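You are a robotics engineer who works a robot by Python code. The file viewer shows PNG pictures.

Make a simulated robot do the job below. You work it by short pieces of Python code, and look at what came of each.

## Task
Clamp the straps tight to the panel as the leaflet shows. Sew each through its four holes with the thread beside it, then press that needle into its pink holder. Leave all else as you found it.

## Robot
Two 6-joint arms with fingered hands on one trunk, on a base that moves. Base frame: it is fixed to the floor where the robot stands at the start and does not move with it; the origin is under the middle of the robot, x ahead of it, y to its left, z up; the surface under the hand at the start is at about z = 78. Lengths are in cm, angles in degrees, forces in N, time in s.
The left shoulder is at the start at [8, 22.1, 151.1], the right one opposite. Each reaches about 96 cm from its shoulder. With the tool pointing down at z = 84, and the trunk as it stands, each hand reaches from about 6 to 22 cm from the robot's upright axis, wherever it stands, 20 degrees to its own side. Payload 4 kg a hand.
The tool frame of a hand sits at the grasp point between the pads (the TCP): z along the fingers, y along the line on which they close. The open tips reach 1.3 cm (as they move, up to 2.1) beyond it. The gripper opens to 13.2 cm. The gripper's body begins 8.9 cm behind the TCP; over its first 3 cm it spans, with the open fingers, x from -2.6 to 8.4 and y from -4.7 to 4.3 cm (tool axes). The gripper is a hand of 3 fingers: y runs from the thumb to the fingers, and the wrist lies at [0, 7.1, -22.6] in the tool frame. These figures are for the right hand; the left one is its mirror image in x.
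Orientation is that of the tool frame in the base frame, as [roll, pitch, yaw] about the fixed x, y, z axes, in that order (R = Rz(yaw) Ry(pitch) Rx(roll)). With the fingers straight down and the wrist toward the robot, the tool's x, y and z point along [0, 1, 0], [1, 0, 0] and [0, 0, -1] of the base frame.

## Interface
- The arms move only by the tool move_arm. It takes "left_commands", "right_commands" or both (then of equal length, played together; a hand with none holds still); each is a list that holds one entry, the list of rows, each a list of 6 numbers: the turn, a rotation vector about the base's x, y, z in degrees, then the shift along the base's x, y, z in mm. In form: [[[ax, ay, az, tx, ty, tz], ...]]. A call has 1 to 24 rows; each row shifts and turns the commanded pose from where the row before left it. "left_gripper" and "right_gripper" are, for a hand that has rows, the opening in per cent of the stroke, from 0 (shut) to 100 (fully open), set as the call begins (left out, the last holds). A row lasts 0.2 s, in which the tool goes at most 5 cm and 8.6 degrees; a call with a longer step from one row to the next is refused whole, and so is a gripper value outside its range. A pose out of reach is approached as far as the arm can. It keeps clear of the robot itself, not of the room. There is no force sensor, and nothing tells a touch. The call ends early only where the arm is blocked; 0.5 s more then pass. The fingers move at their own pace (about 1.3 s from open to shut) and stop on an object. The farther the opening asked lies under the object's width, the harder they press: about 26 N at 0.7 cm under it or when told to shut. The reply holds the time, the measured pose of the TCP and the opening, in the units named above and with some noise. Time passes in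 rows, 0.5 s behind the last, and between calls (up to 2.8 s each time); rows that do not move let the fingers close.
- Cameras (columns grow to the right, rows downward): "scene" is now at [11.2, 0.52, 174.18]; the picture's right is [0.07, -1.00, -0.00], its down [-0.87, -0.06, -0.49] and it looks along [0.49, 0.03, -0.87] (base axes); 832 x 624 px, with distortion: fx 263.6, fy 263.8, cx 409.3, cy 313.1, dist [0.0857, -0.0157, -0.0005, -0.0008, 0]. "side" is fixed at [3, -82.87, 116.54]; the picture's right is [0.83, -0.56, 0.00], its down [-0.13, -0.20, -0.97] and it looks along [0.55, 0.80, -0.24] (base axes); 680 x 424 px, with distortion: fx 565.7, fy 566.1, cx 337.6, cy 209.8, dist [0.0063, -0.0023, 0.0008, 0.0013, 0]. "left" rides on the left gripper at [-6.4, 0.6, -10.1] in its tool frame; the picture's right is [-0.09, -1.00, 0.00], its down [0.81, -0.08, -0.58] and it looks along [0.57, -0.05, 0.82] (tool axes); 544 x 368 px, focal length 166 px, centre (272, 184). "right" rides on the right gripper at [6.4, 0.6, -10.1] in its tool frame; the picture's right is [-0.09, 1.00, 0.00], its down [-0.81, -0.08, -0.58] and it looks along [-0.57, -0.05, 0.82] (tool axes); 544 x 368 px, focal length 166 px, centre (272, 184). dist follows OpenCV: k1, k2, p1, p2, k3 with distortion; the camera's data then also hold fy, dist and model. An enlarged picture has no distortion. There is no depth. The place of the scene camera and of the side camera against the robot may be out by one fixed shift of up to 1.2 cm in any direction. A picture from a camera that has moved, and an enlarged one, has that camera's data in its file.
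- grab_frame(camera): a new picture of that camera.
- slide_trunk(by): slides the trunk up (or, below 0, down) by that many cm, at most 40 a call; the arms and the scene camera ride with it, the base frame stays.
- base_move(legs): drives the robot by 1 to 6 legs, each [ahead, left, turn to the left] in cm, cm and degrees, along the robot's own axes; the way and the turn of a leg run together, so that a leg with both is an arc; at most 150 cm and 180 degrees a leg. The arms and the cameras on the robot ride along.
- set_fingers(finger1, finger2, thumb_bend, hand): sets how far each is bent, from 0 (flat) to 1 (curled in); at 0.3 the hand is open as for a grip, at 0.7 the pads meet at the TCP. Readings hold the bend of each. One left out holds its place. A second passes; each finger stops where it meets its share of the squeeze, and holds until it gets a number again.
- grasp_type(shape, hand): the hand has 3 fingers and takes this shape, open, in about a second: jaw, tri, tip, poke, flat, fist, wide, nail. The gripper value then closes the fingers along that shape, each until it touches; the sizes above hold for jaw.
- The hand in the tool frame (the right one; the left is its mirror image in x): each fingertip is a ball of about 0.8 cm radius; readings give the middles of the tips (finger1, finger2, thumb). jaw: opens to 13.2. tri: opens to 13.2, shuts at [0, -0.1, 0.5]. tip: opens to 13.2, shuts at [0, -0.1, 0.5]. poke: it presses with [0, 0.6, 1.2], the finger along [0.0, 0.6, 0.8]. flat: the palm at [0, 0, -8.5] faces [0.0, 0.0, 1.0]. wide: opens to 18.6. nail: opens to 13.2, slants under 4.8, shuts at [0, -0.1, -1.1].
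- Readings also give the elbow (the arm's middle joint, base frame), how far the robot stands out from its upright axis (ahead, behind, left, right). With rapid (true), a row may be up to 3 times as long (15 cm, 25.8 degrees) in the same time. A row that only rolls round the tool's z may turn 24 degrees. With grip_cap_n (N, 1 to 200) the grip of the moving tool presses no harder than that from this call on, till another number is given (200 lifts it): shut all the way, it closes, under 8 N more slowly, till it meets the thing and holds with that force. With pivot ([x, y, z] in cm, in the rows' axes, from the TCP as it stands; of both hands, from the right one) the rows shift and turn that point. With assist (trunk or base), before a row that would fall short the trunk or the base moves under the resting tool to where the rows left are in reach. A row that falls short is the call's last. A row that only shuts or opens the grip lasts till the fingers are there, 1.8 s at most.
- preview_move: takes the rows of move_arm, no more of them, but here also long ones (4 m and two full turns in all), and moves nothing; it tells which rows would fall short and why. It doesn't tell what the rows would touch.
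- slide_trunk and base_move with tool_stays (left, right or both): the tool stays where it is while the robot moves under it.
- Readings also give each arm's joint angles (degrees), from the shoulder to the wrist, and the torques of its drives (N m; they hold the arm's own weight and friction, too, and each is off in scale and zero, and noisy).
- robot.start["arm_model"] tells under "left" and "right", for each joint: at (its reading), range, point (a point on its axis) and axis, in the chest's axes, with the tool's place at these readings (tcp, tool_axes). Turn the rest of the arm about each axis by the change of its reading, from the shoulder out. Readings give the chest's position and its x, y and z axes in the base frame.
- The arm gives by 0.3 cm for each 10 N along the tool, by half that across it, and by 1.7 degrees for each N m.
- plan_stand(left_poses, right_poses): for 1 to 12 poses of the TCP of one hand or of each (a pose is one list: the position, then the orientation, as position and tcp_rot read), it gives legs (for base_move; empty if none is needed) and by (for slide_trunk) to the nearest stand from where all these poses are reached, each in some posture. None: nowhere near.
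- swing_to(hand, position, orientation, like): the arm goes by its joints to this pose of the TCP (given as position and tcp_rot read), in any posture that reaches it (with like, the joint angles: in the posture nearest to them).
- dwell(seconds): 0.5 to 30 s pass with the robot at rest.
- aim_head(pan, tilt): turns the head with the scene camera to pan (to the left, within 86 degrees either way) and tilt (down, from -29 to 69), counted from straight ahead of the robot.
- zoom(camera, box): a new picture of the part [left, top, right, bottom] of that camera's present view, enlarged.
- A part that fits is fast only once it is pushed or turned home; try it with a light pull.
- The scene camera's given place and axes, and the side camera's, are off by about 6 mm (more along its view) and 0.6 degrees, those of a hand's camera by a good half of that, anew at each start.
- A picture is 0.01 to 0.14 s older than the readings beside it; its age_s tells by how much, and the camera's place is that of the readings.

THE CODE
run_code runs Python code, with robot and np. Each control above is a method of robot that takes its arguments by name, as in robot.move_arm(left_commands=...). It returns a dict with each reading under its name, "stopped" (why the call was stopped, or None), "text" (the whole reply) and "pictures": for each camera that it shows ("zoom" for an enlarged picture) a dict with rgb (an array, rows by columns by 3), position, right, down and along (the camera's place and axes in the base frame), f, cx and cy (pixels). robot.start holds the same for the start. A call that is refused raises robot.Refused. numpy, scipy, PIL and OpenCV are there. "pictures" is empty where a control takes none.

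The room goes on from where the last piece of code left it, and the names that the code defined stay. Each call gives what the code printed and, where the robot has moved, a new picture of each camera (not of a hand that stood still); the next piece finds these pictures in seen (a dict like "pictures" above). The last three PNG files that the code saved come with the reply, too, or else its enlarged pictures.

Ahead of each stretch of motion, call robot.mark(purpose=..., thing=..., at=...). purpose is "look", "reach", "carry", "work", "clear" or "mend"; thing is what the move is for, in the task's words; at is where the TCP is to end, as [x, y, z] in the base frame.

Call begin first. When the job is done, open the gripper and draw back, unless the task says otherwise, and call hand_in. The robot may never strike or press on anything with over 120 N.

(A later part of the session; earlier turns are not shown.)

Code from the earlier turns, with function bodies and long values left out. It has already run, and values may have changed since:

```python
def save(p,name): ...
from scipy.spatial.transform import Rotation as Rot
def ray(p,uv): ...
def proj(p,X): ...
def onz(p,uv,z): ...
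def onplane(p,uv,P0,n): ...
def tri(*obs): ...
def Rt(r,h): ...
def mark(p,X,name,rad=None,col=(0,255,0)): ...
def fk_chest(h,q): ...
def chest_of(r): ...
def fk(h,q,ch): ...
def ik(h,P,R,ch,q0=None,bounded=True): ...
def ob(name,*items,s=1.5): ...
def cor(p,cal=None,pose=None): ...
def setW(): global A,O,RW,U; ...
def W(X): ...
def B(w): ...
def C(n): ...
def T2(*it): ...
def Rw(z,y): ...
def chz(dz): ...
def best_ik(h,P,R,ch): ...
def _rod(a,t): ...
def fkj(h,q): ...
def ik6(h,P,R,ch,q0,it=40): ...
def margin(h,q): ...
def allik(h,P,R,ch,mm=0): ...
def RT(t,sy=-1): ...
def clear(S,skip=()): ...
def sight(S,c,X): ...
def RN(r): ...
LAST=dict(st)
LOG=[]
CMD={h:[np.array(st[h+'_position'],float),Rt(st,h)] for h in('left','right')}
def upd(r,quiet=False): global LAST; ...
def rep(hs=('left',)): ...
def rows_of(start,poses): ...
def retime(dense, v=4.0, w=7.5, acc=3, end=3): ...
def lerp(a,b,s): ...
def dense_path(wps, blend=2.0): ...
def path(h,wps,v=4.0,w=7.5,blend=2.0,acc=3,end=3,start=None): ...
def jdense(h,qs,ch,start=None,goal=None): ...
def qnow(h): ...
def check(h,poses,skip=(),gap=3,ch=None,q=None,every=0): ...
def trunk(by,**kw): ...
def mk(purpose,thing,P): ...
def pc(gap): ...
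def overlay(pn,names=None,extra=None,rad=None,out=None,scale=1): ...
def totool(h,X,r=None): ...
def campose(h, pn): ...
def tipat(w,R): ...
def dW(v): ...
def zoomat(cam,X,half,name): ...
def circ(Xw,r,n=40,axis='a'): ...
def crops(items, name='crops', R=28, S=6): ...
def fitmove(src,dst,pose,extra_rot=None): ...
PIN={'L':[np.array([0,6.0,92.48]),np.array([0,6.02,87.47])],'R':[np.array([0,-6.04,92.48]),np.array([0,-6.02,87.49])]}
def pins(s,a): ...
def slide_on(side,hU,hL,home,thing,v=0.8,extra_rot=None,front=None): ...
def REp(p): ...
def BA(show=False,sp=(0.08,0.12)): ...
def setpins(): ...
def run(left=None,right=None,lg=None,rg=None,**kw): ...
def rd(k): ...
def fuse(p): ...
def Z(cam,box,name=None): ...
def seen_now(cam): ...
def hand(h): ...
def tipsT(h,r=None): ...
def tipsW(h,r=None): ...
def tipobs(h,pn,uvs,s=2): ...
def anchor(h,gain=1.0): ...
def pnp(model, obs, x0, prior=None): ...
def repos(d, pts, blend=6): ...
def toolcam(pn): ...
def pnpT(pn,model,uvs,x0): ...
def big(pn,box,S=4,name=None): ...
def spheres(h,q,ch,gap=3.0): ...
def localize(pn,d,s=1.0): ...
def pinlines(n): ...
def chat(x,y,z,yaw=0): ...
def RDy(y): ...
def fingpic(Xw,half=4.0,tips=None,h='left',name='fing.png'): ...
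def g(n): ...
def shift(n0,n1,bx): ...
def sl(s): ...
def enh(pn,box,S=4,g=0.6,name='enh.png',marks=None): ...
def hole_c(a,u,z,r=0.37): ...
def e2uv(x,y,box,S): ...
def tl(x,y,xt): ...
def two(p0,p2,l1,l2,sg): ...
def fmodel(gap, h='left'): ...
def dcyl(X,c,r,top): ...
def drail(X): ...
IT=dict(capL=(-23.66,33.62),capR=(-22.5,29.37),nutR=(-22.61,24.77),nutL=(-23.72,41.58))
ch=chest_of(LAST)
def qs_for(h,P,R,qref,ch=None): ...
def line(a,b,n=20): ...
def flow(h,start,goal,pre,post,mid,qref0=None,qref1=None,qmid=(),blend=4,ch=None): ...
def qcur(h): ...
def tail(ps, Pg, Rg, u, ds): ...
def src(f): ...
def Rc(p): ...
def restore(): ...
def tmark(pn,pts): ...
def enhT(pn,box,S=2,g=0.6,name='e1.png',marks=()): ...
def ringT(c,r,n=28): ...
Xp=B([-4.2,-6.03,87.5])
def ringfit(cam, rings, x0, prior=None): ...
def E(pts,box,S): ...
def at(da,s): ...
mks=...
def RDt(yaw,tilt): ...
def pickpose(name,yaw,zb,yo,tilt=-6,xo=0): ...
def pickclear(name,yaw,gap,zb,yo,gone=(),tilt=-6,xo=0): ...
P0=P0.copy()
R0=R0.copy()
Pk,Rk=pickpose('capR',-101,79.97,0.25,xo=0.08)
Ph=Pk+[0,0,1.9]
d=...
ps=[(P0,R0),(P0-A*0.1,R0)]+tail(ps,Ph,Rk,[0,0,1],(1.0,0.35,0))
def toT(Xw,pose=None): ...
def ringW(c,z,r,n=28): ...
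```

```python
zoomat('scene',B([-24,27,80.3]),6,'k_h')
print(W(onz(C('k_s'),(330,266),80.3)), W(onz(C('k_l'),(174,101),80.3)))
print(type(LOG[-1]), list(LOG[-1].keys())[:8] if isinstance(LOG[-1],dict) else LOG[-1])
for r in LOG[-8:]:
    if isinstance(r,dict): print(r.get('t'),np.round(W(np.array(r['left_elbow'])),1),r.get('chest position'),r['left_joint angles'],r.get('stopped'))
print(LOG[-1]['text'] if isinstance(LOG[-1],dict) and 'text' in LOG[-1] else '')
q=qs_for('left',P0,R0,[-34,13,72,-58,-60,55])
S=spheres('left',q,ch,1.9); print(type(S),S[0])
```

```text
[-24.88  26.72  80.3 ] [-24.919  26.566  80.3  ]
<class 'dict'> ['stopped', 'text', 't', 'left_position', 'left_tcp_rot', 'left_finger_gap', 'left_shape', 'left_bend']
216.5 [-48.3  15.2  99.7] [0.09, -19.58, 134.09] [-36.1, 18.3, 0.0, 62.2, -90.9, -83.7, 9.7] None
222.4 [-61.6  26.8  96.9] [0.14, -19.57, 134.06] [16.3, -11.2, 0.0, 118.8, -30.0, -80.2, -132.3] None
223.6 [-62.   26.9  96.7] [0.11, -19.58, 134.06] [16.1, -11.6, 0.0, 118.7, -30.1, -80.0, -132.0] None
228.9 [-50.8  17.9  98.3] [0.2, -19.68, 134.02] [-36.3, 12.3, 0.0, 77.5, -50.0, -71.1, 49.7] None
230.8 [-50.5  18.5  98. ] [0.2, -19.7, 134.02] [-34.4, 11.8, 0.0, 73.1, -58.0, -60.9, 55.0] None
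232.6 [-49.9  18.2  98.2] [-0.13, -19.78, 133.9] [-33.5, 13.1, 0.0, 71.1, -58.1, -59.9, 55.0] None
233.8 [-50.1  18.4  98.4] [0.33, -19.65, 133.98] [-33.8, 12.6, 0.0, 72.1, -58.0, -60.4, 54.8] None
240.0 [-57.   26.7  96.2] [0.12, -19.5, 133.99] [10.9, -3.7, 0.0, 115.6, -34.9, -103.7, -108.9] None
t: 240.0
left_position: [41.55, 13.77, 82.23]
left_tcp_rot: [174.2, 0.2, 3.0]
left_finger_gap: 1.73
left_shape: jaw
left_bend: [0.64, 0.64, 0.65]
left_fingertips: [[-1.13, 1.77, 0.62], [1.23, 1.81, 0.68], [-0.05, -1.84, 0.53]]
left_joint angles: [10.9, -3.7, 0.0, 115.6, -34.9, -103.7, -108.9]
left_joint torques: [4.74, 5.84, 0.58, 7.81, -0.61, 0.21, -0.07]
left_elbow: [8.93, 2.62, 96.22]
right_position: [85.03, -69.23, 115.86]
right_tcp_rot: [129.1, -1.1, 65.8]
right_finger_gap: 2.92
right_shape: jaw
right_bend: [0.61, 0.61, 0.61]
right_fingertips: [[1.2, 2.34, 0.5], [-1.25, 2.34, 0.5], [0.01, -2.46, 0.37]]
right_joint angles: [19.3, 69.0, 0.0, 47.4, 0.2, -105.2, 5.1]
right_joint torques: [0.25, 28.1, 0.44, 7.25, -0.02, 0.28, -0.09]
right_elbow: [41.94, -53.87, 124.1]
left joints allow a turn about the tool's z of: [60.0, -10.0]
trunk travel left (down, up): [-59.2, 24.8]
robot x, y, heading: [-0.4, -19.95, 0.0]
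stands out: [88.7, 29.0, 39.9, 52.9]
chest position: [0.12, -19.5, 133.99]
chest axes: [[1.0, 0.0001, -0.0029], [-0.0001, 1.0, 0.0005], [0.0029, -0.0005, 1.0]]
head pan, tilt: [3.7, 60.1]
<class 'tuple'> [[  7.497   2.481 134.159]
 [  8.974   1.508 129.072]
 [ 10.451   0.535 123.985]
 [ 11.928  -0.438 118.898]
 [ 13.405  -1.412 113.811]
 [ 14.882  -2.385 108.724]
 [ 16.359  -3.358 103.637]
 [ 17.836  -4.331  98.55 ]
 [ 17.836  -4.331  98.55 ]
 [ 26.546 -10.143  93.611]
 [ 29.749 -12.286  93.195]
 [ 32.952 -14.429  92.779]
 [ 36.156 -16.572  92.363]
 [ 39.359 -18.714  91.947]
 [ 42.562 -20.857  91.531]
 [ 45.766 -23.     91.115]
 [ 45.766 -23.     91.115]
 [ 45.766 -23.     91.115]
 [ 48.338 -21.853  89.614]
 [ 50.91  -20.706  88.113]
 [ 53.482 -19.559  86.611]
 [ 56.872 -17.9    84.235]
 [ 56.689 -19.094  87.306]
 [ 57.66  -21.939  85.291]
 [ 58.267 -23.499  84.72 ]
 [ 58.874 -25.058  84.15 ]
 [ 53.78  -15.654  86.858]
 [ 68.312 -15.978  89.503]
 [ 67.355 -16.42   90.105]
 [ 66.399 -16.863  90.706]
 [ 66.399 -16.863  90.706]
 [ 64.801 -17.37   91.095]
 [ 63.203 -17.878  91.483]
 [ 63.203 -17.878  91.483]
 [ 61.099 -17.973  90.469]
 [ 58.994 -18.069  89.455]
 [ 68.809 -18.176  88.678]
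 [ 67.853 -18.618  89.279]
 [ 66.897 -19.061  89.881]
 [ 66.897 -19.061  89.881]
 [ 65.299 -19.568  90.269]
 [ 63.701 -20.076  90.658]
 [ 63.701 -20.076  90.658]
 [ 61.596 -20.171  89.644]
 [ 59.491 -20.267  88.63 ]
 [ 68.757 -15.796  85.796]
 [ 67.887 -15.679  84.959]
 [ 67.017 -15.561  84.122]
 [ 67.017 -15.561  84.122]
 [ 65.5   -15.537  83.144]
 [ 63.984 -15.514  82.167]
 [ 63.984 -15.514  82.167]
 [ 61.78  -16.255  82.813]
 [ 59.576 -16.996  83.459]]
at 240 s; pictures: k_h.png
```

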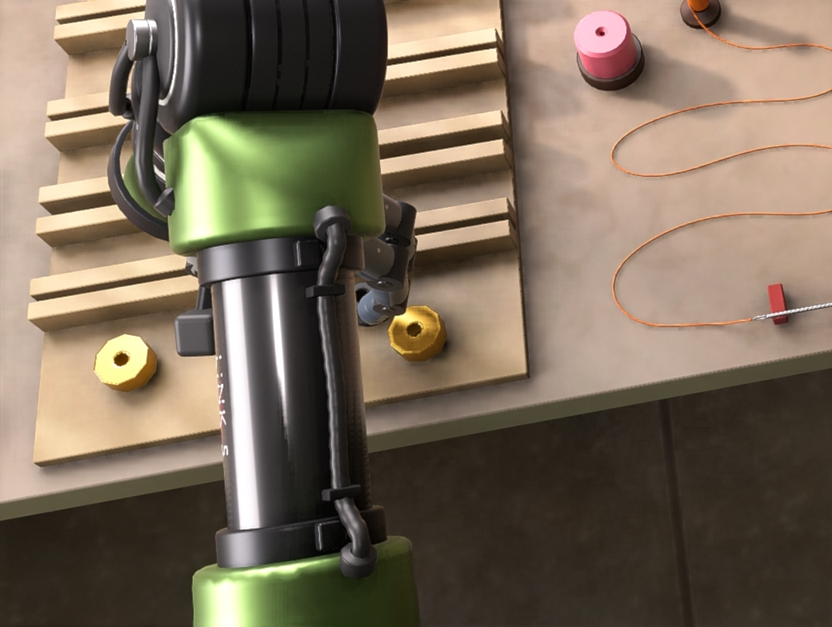

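```python
IT['nutR']=(-24.9,26.65)
print('cap',W(onz(C('k_l'),(273,172),80.35)),W(onz(C('k_s'),(341,225),80.35)),'nutL',W(onz(C('k_h'),(121,358),80.3)))
ch=chest_of(LAST)
for yaw in list(range(-110,-70,10))+list(range(70,150,10)):
    P,R=pickpose('capR',yaw,79.97,0.25); sol=allik('left',P,R,ch); sol2=allik('left',P+[0,0,4],R,ch)
    print(yaw,pickclear('capR',yaw,1.9,79.97,0.25,('capL',)),[np.round(s).tolist() for s in sol if s[4]<0],[np.round(s).tolist() for s in sol2 if s[4]<0])
```

```text
cap [-22.489  29.29   80.35 ] [-22.484  29.386  80.35 ] nutL [-23.692  41.608  80.3  ]
-110 {'rail': 0.06, 'board': 0.2, 'capR': 0.27, 'nutR': -0.58} [[11.0, -5.0, 113.0, -32.0, -96.0, -114.0]] [[11.0, -3.0, 118.0, -33.0, -102.0, -118.0]]
-100 {'rail': 0.13, 'board': 0.2, 'capR': 0.27, 'nutR': -0.7} [[11.0, -4.0, 112.0, -34.0, -101.0, -106.0]] [[11.0, -2.0, 117.0, -35.0, -107.0, -110.0]]
-90 {'rail': -0.15, 'board': 0.2, 'capR': 0.27, 'nutR': -0.67} [[11.0, -2.0, 111.0, -36.0, -107.0, -98.0]] [[11.0, -1.0, 116.0, -37.0, -112.0, -102.0]]
-80 {'rail': -0.46, 'board': 0.2, 'capR': 0.27, 'nutR': -0.51} [[11.0, -1.0, 110.0, -36.0, -112.0, -90.0]] []
70 {'rail': -0.71, 'board': 0.2, 'capR': 0.27, 'nutR': -0.64} [] []
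80 {'rail': -0.46, 'board': 0.2, 'capR': 0.27, 'nutR': -0.29} [] []
90 {'rail': -0.15, 'board': 0.2, 'capR': 0.27, 'nutR': 0.14} [[25.0, -2.0, 110.0, 36.0, -111.0, 92.0]] []
100 {'rail': 0.13, 'board': 0.2, 'capR': 0.27, 'nutR': 0.56} [[25.0, -3.0, 111.0, 36.0, -106.0, 100.0]] [[25.0, -1.0, 116.0, 37.0, -111.0, 104.0]]
110 {'rail': 0.06, 'board': 0.2, 'capR': 0.27, 'nutR': 0.93} [[25.0, -4.0, 112.0, 34.0, -100.0, 108.0]] [[25.0, -2.0, 117.0, 35.0, -106.0, 112.0]]
120 {'rail': -0.36, 'board': 0.2, 'capR': 0.27} [[24.0, -5.0, 113.0, 32.0, -95.0, 116.0]] [[24.0, -3.0, 119.0, 32.0, -101.0, 120.0]]
130 {'rail': -0.74, 'board': 0.2, 'capR': 0.27, 'nutR': 0.91} [[24.0, -6.0, 114.0, 29.0, -90.0, 125.0]] [[24.0, -4.0, 120.0, 29.0, -96.0, 128.0]]
140 {'rail': -0.85, 'board': 0.2, 'capR': 0.27, 'nutR': 0.57} [[23.0, -7.0, 115.0, 25.0, -85.0, 134.0]] [[23.0, -5.0, 121.0, 25.0, -91.0, 137.0]]
at 240 s; pictures: none, as the robot has not moved
```

```python
P0,R0=CMD['left']; P0=P0.copy(); R0=R0.copy()
IT['capR']=(-22.49,29.34)
Pk,Rk=pickpose('capR',104,79.97,0.25,xo=-0.1)
print(pickclear('capR',104,1.9,79.97,0.25,('capL',),xo=-0.1))
Ph=Pk+[0,0,1.9]
d=flow('left',(P0,R0),(Ph,Rk),np.array([0,0,0.6]),np.array([0,0,0.5]),[B([-22.5,29.5,86])],qref1=[25,-3.5,111,35,-103,104],qmid=[np.array([18,-3,112,0,-100,0.])],blend=1.5)
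ps=retime(d,v=4.0,w=8.3,acc=3,end=3)
check('left',ps,gap=1.9,every=3)
for P,R in ps[::2]: print(np.round(W(P),1),np.round(RW.T@R[:,2],2), round(min((P+R@s[:3])[2]-s[3] for s in fmodel(1.9)),2))
```

```text
{'rail': 0.33, 'board': 0.2, 'capR': 0.21, 'nutR': 0.61}
   0 [-22.5  29.7  82.9] [  11.   -3.  116.  -34. -104. -108.] [(1.1, 'nuts', 'tip'), (1.2, 'rack', 'tip')]
   3 [-22.5  29.7  83.4] [  16.   -8.  122.  -27. -103.  -90.] [(1.4, 'nuts', 'tip'), (1.6, 'rack', 'tip')]
   6 [-22.5  29.6  84. ] [  19.  -14.  126.  -19. -102.  -67.] [(1.7, 'nuts', 'tip'), (2.1, 'rack', 'tip')]
   9 [-22.5  29.6  84.5] [  20.  -18.  129.  -11. -100.  -42.] [(1.9, 'nuts', 'tip'), (2.5, 'rack', 'tip')]
   12 [-22.5  29.5  85.1] [  19.  -21.  130.   -4. -100.  -16.] [(2.3, 'nuts', 'tip'), (2.8, 'rack', 'tip')]
   15 [-22.5  29.4  85. ] [  16.  -21.  130.    3. -100.   11.] [(2.2, 'nuts', 'tip'), (2.7, 'rack', 'tip')]
   18 [-22.5  29.3  84.5] [  15.  -19.  129.   10. -101.   38.] [(1.8, 'nuts', 'tip'), (2.3, 'rack', 'tip')]
   21 [-22.5  29.2  83.9] [  16.  -14.  126.   18. -103.   62.] [(1.5, 'nuts', 'tip'), (1.9, 'rack', 'tip')]
   24 [-22.5  29.1  83.4] [  20.   -8.  122.   27. -105.   85.] [(1.3, 'nuts', 'tip'), (1.5, 'rack', 'tip')]
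   27 [-22.5  29.   82.9] [  24.   -3.  115.   35. -107.  104.] [(1.0, 'nuts', 'tip'), (1.1, 'rack', 'tip')]
left 29 rows; ikerr 0.0 joint margin (np.float64(8.3), 27, array([  24.,   -3.,  115.,   35., -107.,  104.])) max step 9 end q [  25.   -3.  114.   36. -106.  105.] 
   clear [(0.5, 'nuts', 'tip', 28), (0.7, 'rack', 'tip', 28), (2.8, 'table', 'tip', 28)]
[-22.5  29.7  82.9] [-0.   -0.11 -0.99] 81.44
[-22.5  29.7  83.3] [ 0.15 -0.19 -0.97] 81.62
[-22.5  29.6  83.6] [ 0.32 -0.25 -0.92] 81.78
[-22.5  29.6  84. ] [ 0.47 -0.26 -0.84] 81.94
[-22.5  29.6  84.4] [ 0.6  -0.22 -0.77] 82.1
[-22.5  29.6  84.7] [ 0.69 -0.14 -0.71] 82.29
[-22.5  29.5  85.1] [ 0.74 -0.04 -0.67] 82.55
[-22.5  29.4  85.2] [ 0.75  0.07 -0.66] 82.61
[-22.5  29.3  84.8] [ 0.72  0.17 -0.68] 82.31
[-22.5  29.3  84.5] [ 0.64  0.25 -0.73] 82.08
[-22.5  29.2  84.1] [ 0.52  0.3  -0.8 ] 81.9
[-22.5  29.1  83.7] [ 0.38  0.3  -0.87] 81.75
[-22.5  29.1  83.4] [ 0.22  0.25 -0.94] 81.6
[-22.5  29.   83. ] [ 0.05  0.16 -0.99] 81.42
[-22.5  29.   82.3] [-0.03  0.1  -0.99] 80.82
at 240 s; pictures: none, as the robot has not moved
```

```python
d=flow('left',(P0,R0),(Ph,Rk),np.array([0,0,0.6]),np.array([0,0,0.5]),[B([-22.5,29.5,87])],qref1=[25,-3.5,111,35,-103,104],qmid=[np.array([18,-3,112,0,-100,0.])],blend=1.5)
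ps=retime(d,v=4.0,w=8.3,acc=3,end=3)
check('left',ps,gap=1.9)
mk('mend','black cap',Pk)
run(left=ps)
rep(); print(LAST['left_fingertips'])
Z('left',[202,100,342,240],'k_l'); zoomat('side',B([-22.5,29.4,80.8]),4.5,'k_s')
enhT('k_l',[0,0,544,368],2,marks=[toT(ringW(IT['capR'],80.35,0.8)),toT(ringW(IT['nutR'],80.3,1.38)),toT([[-20.6,u,80.55] for u in np.arange(22,36,0.3)])])
```

```text
left 29 rows; ikerr 0.0 joint margin (np.float64(8.3), 27, array([  24.,   -3.,  115.,   35., -107.,  104.])) max step 9 end q [  25.   -3.  114.   36. -106.  105.] 
   clear [(0.5, 'nuts', 'tip', 28), (0.7, 'rack', 'tip', 28), (2.8, 'table', 'tip', 28)]
left t 246.5 W [-22.611  29.154  82.4  ] meas-cmd [-0.096  0.127  0.089] [-0.  -0.2  0.1] gap 1.73 q [  25.   -3.  115.   36. -106.  105.]
[[-1.13, 1.77, 0.62], [1.23, 1.81, 0.68], [-0.05, -1.84, 0.53]]
at 246 s; pictures: scene, left, side, k_l.png, k_s.png, e1.png
```

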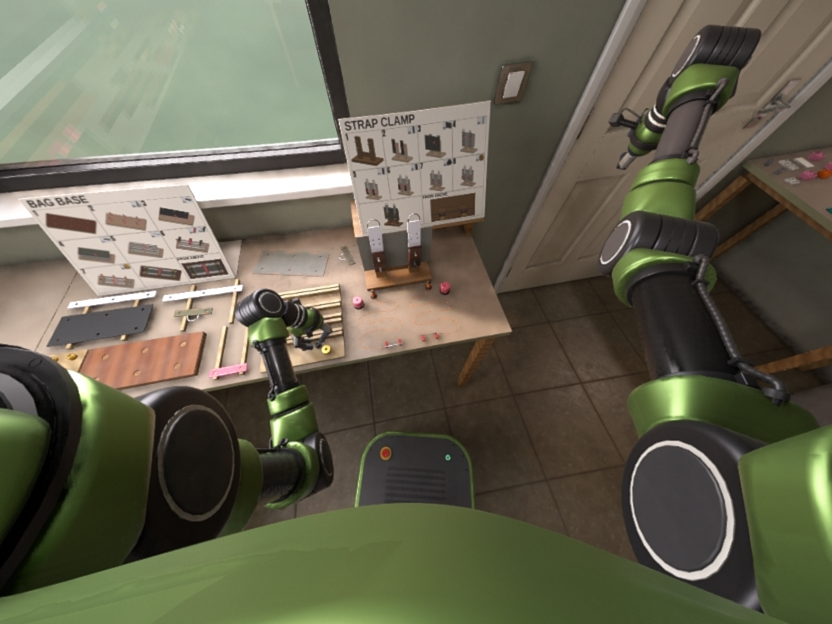

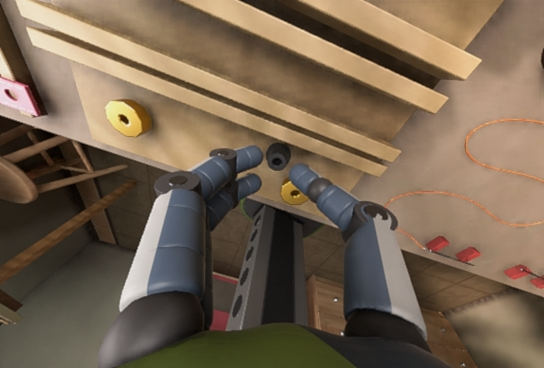

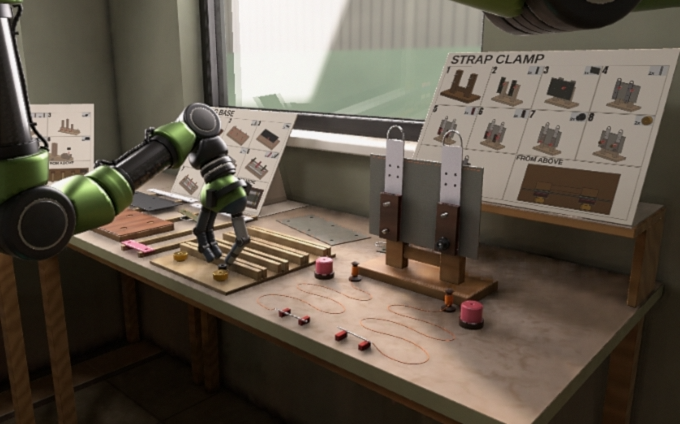

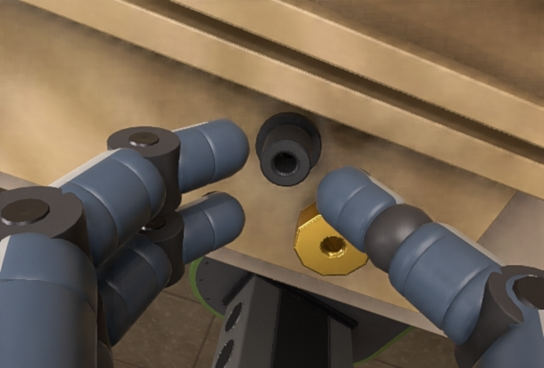

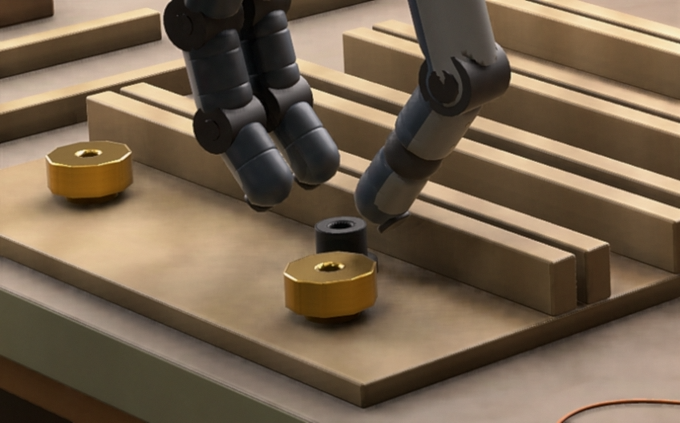

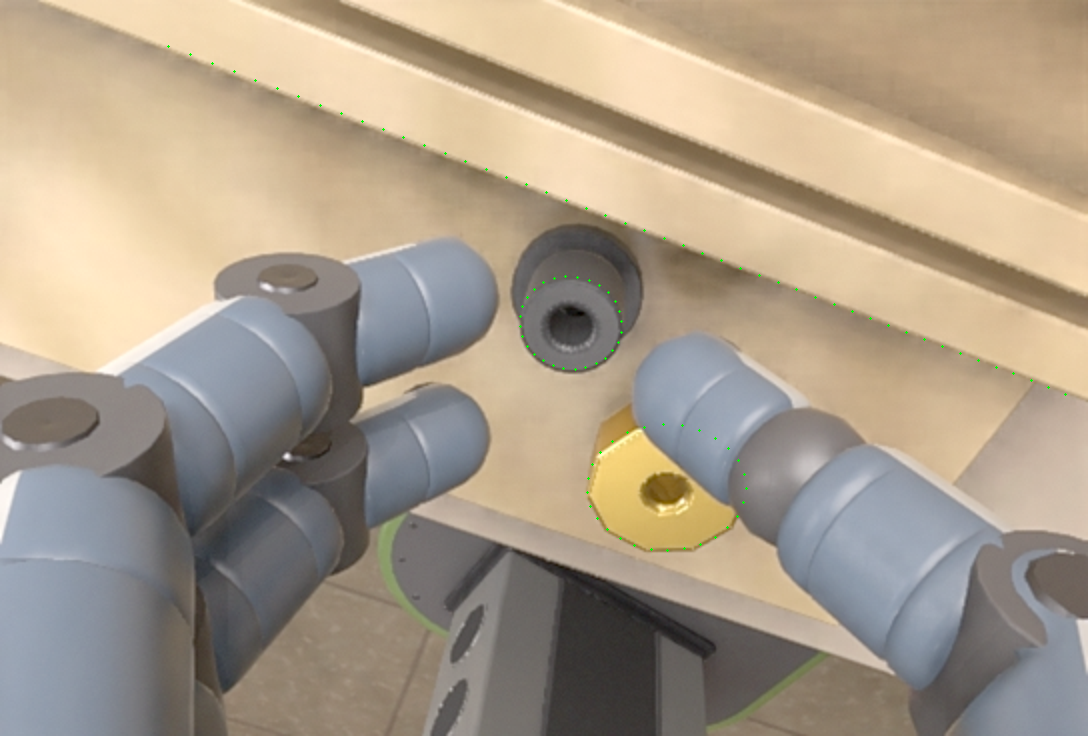

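```python
P0,R0=CMD['left']; P0=P0.copy(); R0=R0.copy()
P1=Pk+dW(np.array([0.09,-0.1,0.02]))
mk('reach','black cap',P1)
run(left=[(P1+[0,0,dz],R0) for dz in (1.5,0.9,0.35,0.08,0)])
rep()
run(left=[(P1,R0)]*2,lg=0,grip_cap_n=10)
rep(); print(LAST['left_fingertips'])
Z('left',[222,115,322,215],'k_l'); zoomat('side',B([-22.5,29.4,80.8]),4.5,'k_s')
enhT('k_l',[150,80,420,320],4,g=0.45)
```

```text
left t 248.0 W [-22.553  29.099  80.46 ] meas-cmd [-0.128  0.172  0.029] [-0.  -0.2  0.1] gap 1.77 q [  25.   -4.  113.   35. -104.  103.]
left t 249.1 W [-22.55   29.067  80.42 ] meas-cmd [-0.125  0.14  -0.011] [ 0.  -0.2  0.1] gap 0.47 q [  25.   -4.  113.   35. -104.  103.]
[[-1.2, 1.16, 0.61], [1.21, 1.01, 0.51], [0.04, -1.09, 0.4]]
at 249 s; pictures: scene, left, side, k_l.png, k_s.png, e1.png
```

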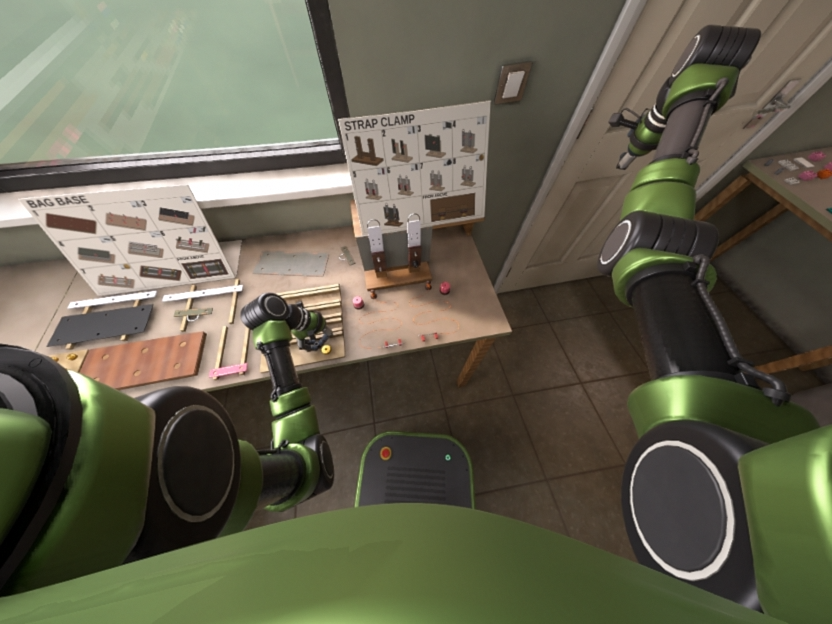

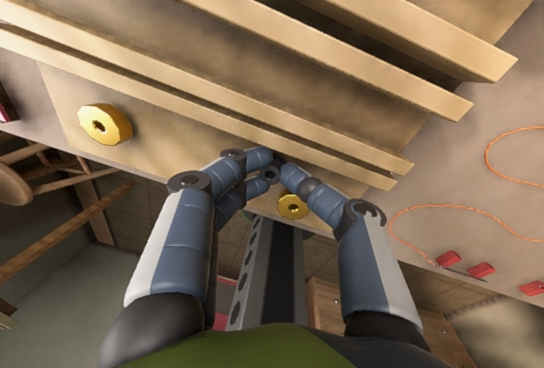

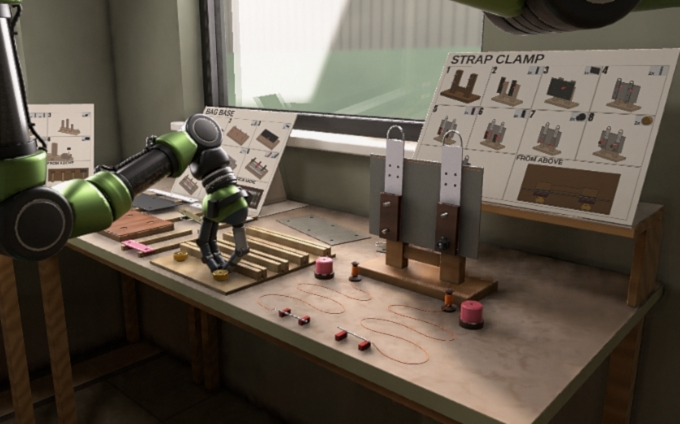

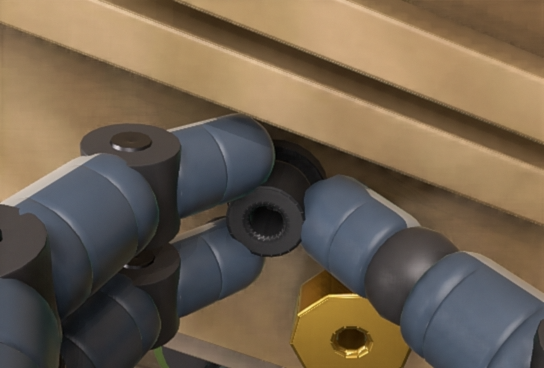

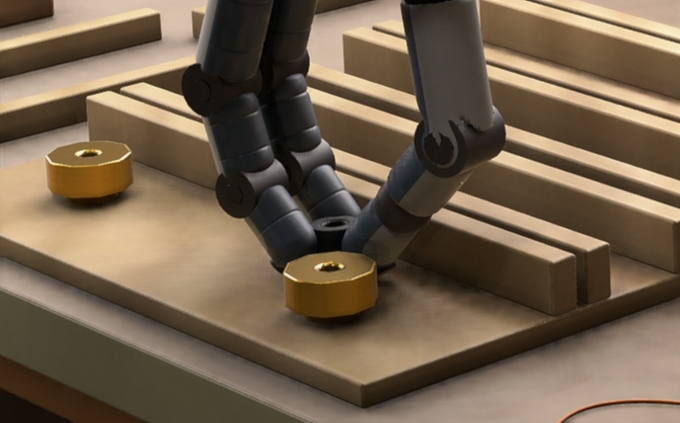

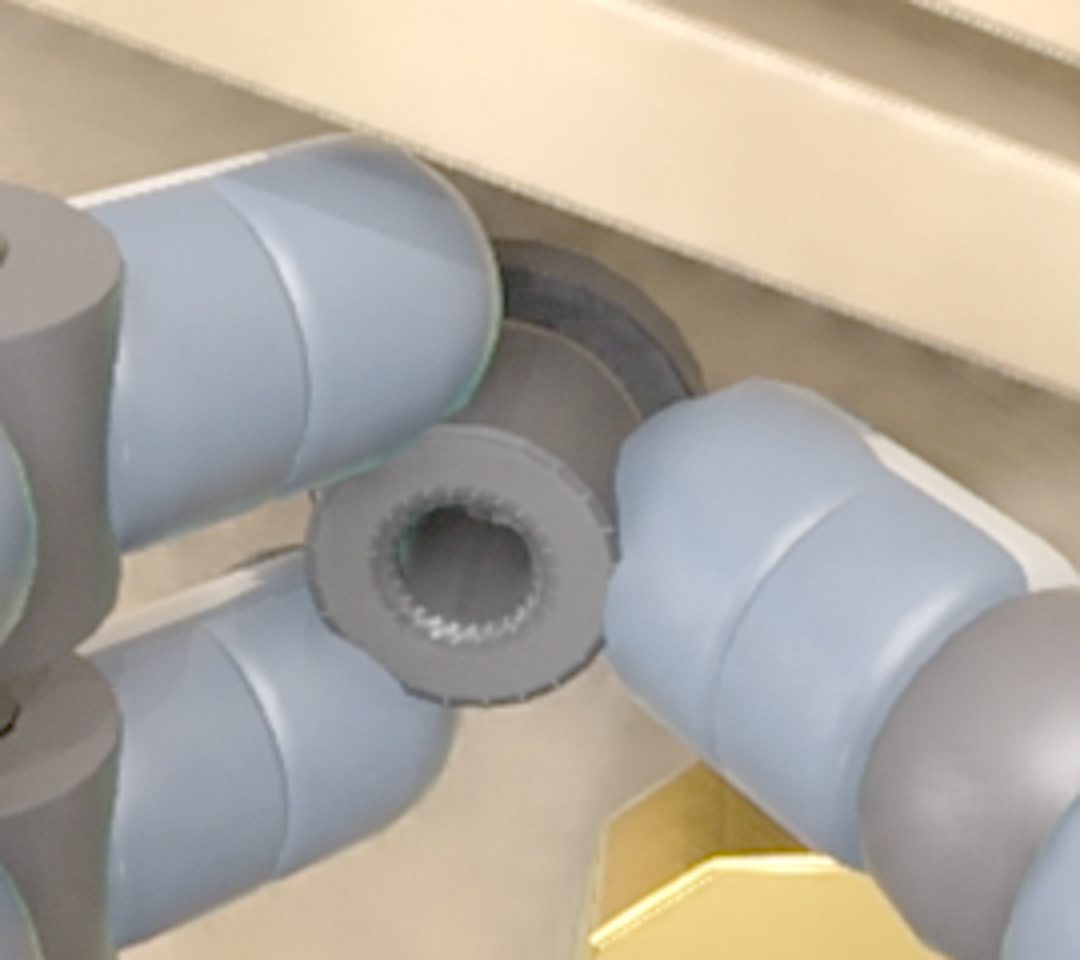

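```python
tc=toolcam('k_l'); bx=[150,80]
rings=[(0,0.8,E([(305,565),(620,565),(460,424),(470,706),(380,680),(570,470)],bx,4)),(1.2,0.8,E([(505,321),(570,338),(620,380),(642,420)],bx,4)),
 (1.2,1.125,E([(505,267),(580,285),(650,335),(693,398)],bx,4)),(1.6,1.125,E([(505,239),(580,254),(655,305),(703,390)],bx,4))]
c0,ax=ringfit(tc,rings,[0,0.3,0,0,0]); c0,ax=ringfit(tc,rings,[0,0.3,0,0,0],prior={2:(0.05,0.05)})
fT=c0+1.6*ax; print(fT,ax)
P1,R0=CMD['left']; P1=P1.copy(); R0=R0.copy()
Ri=RN(85)@Rot.from_rotvec(np.radians([-8,-1,0])).as_matrix()
Pi=B([-3.52-0.9,PIN['L'][1][1],PIN['L'][1][2]])-Ri@fT
d=flow('left',(P1,R0),(Pi,Ri),np.array([0,0,2.5]),-A*2.0,[B([-20,23,87.5]),B([-13,10,88.5])],qref1=[-19,1,92,-32,-52,43])
ps=retime(d,v=4.0,w=7.5,acc=4,end=4)
ps=tail(ps,Pi,Ri,-A,(1.2,0.5,0.12,0))
check('left',ps+[(Pi+A*2.4,Ri)],gap=0.5,every=3)
```

```text
fit [0.014 0.437 0.151 9.166 2.042] res 1.54
fit [-0.026  0.441  0.08   8.966  2.305] res 1.55
[0.038 0.192 1.659] [ 0.04  -0.156  0.987]
   0 [-22.4  28.9  81.4] [  24.   -3.  113.   35. -105.  104.] [(-0.3, 'nuts', 'tip'), (-0.1, 'rack', 'tip')]
   3 [-21.2  26.   85.8] [  13.   -3.  122.   24. -104.  107.] [(3.5, 'rack', 'tip'), (3.9, 'nuts', 'tip')]
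   6 [-18.9  21.   87.6] [ -5.  -4. 122.   4. -98. 104.] [(5.2, 'rack', 'tip'), (6.3, 'nuts', 'tip')]
   9 [-16.6  16.6  88. ] [-18.  -4. 117. -13. -89.  97.] [(6.8, 'holdL', 'tip'), (6.9, 'rack', 'tip')]
   12 [-14.4  12.6  88.3] [-26.  -5. 111. -25. -80.  89.] [(5.9, 'holdL', 'tip'), (6.7, 'table', 'finger')]
   15 [-12.1   9.1  88.1] [-29.  -6. 104. -35. -67.  78.] [(5.0, 'table', 'finger'), (5.8, 'spoolL', 'tip')]
   18 [-9.2  6.5 87.2] [-26.  -6.  96. -42. -49.  65.] [(3.0, 'table', 'finger'), (3.9, 'spoolL', 'tip')]
   21 [-6.5  5.9 87. ] [-22.  -4.  91. -42. -41.  58.] [(1.6, 'redL', 'tip'), (2.5, 'table', 'finger')]
   24 [-3.6  5.9 87. ] [-19.  -1.  87. -40. -39.  55.] [(-0.8, 'redL', 'tip'), (0.6, 'pan', 'tip')]
left 25 rows; ikerr 0.0 joint margin (np.float64(8.2), 1, array([  24.,   -2.,  115.,   35., -107.,  106.])) max step 7 end q [-19.  -1.  87. -40. -39.  55.] 
   clear [(-0.8, 'redL', 'tip', 24), (-0.3, 'nuts', 'tip', 0), (-0.1, 'rack', 'tip', 0), (0.6, 'pan', 'tip', 24)]
at 249 s; pictures: none, as the robot has not moved
```

```python
mk('carry','black cap',Pi)
run(left=ps)
rep(); print(LAST['left_fingertips'])
Xp=B([-4.2,5.99,87.45])
zoomat('side',Xp,4.5,'k_s'); Z('left',[222,115,322,215],'k_l')
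Pm,Rm=hand('left'); print('face by measured pose',W(Pm+Rm@fT))
mks=[hole_c(-6.02,*PIN['L'][1][-2:],r=0.8),hole_c(-6.02,*PIN['L'][1][-2:],r=0.34),hole_c(-4.82,*PIN['L'][1][-2:],r=1.125),hole_c(-3.52,*PIN['L'][0][-2:],r=0.2)]
enh('k_s',[240,20,440,300],4,name='e2.png',marks=mks,g=0.45)
Rr=Rot.align_vectors([ax],[[0,0,1]])[0].as_matrix()
enhT('k_l',[150,80,420,320],4,g=0.45,marks=[c0+ringT((0,0,dz),r)@Rr.T for dz,r in ((0,.8),(1.2,1.125),(1.6,1.125))])
```

```text
left t 254.2 W [-6.166  6.13  86.99 ] meas-cmd [-0.129  0.186 -0.041] [-0.2  0.1  0.2] gap 0.48 q [-21.  -5.  92. -42. -41.  58.]
[[-1.21, 1.1, 0.49], [1.21, 1.01, 0.51], [-0.04, -1.0, 0.32]]
face by measured pose [-4.58   6.132 87.357]
at 254 s; pictures: scene, left, side, k_l.png, e2.png, e1.png
```

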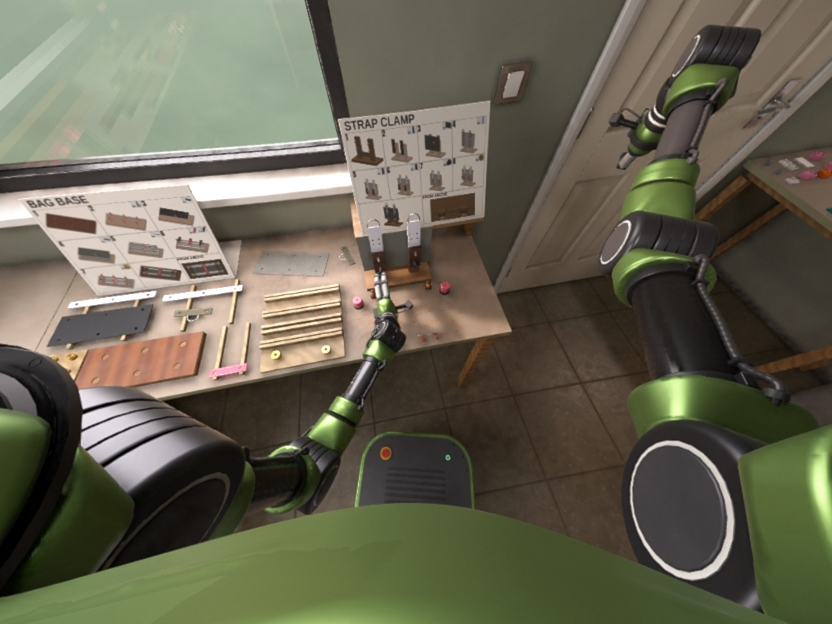

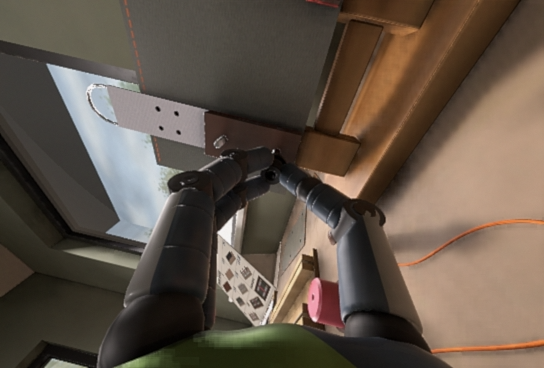

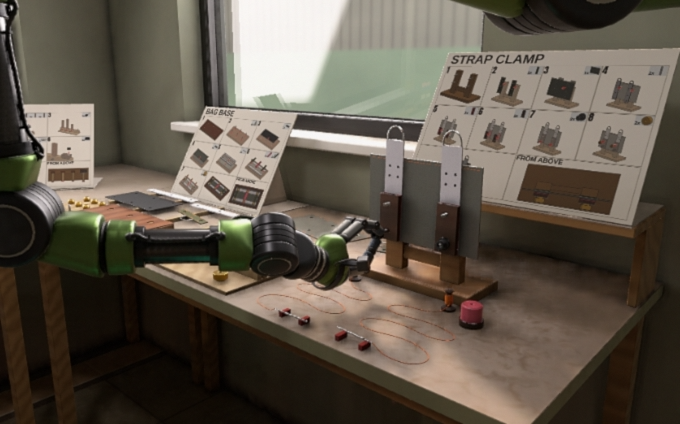

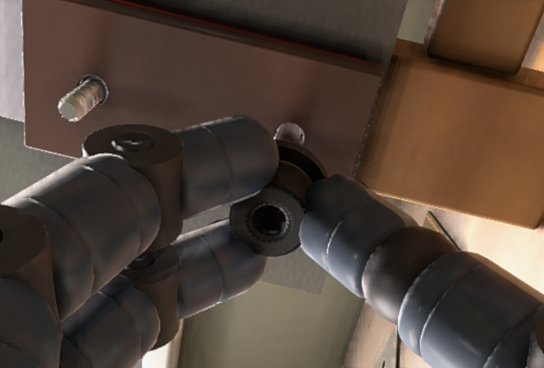

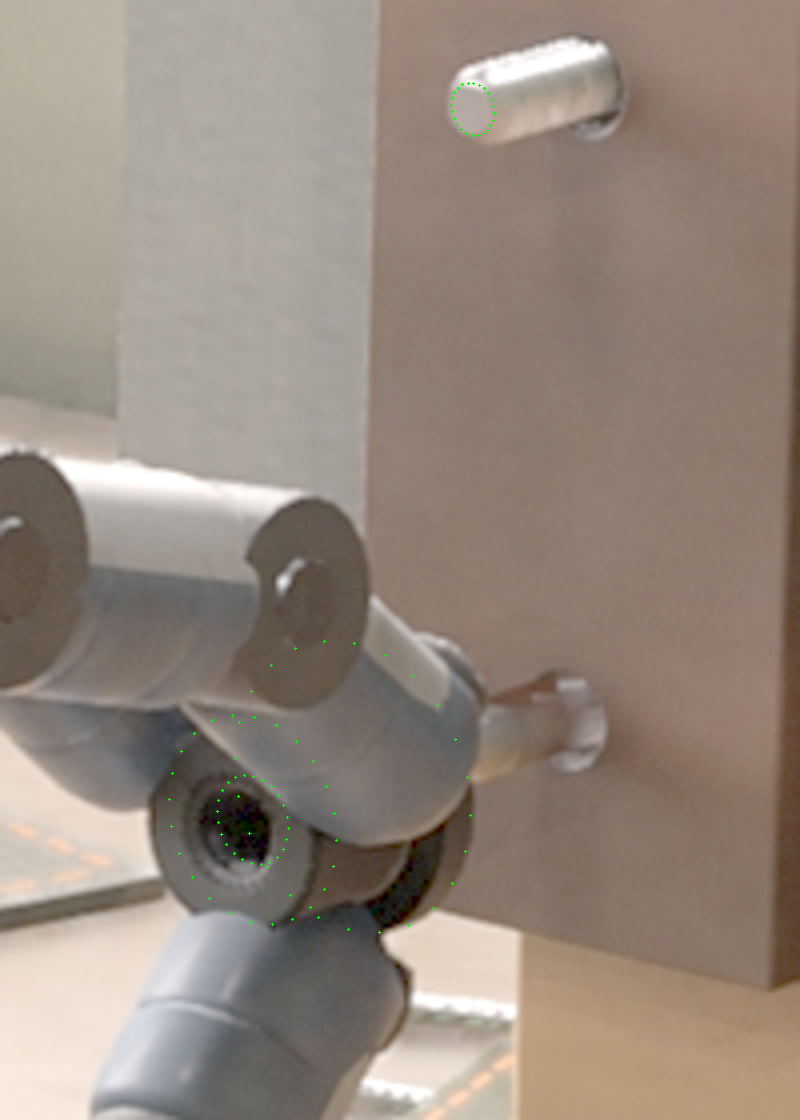

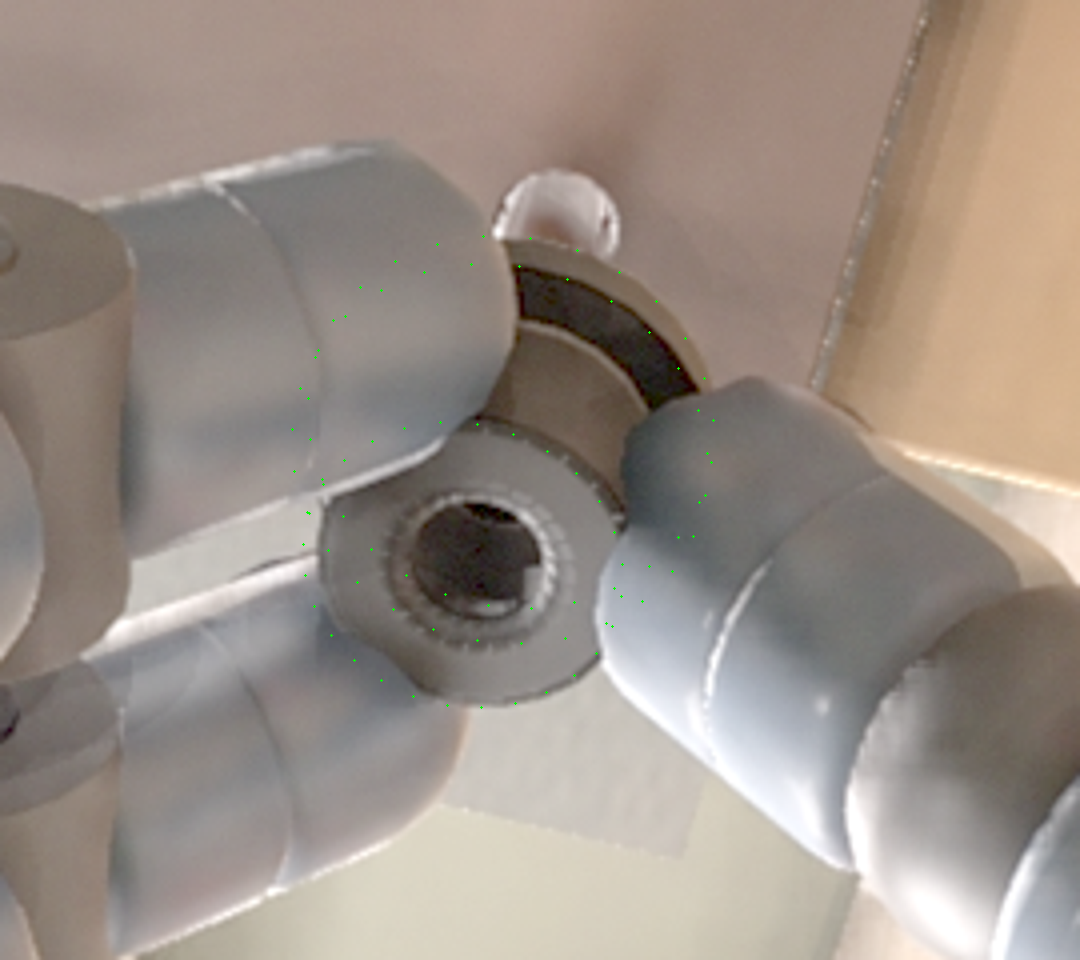

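```python
P0,R0=CMD['left']; P0=P0.copy(); R0=R0.copy()
P1=P0+dW(np.array([0,-0.13,0.08]))
ps=[(P1+A*d_,R0) for d_ in (0.2,0.5,0.8,1.05,1.3,1.55)]
mk('carry','black cap',ps[-1][0])
run(left=ps)
rep(); print(LAST['left_fingertips'],LAST['left_joint torques'])
zoomat('side',Xp,4.5,'k_s'); Z('left',[222,115,322,215],'k_l')
mks=[hole_c(-4.6,*PIN['L'][1][-2:],r=0.8),hole_c(-4.6,*PIN['L'][1][-2:],r=0.34),hole_c(-3.4,*PIN['L'][1][-2:],r=1.125),hole_c(-3.52,*PIN['L'][0][-2:],r=0.2)]
enh('k_s',[260,100,460,300],4,name='e2.png',marks=mks,g=0.45)
enhT('k_l',[150,80,420,320],4,g=0.45,marks=[c0+ringT((0,0,dz),r)@Rr.T for dz,r in ((0,.8),(1.2,1.125),(1.6,1.125))])
```

```text
left t 255.8 W [-4.552  5.909 87.08 ] meas-cmd [-0.065  0.095 -0.031] [-0.3 -0.   0.1] gap 0.47 q [-20.  -2.  90. -41. -40.  56.]
[[-1.21, 1.1, 0.49], [1.21, 1.01, 0.51], [-0.04, -1.0, 0.32]] [4.13, 7.03, 0.81, 7.85, -0.53, 0.33, -0.06]
at 256 s; pictures: scene, left, side, k_l.png, e2.png, e1.png
```

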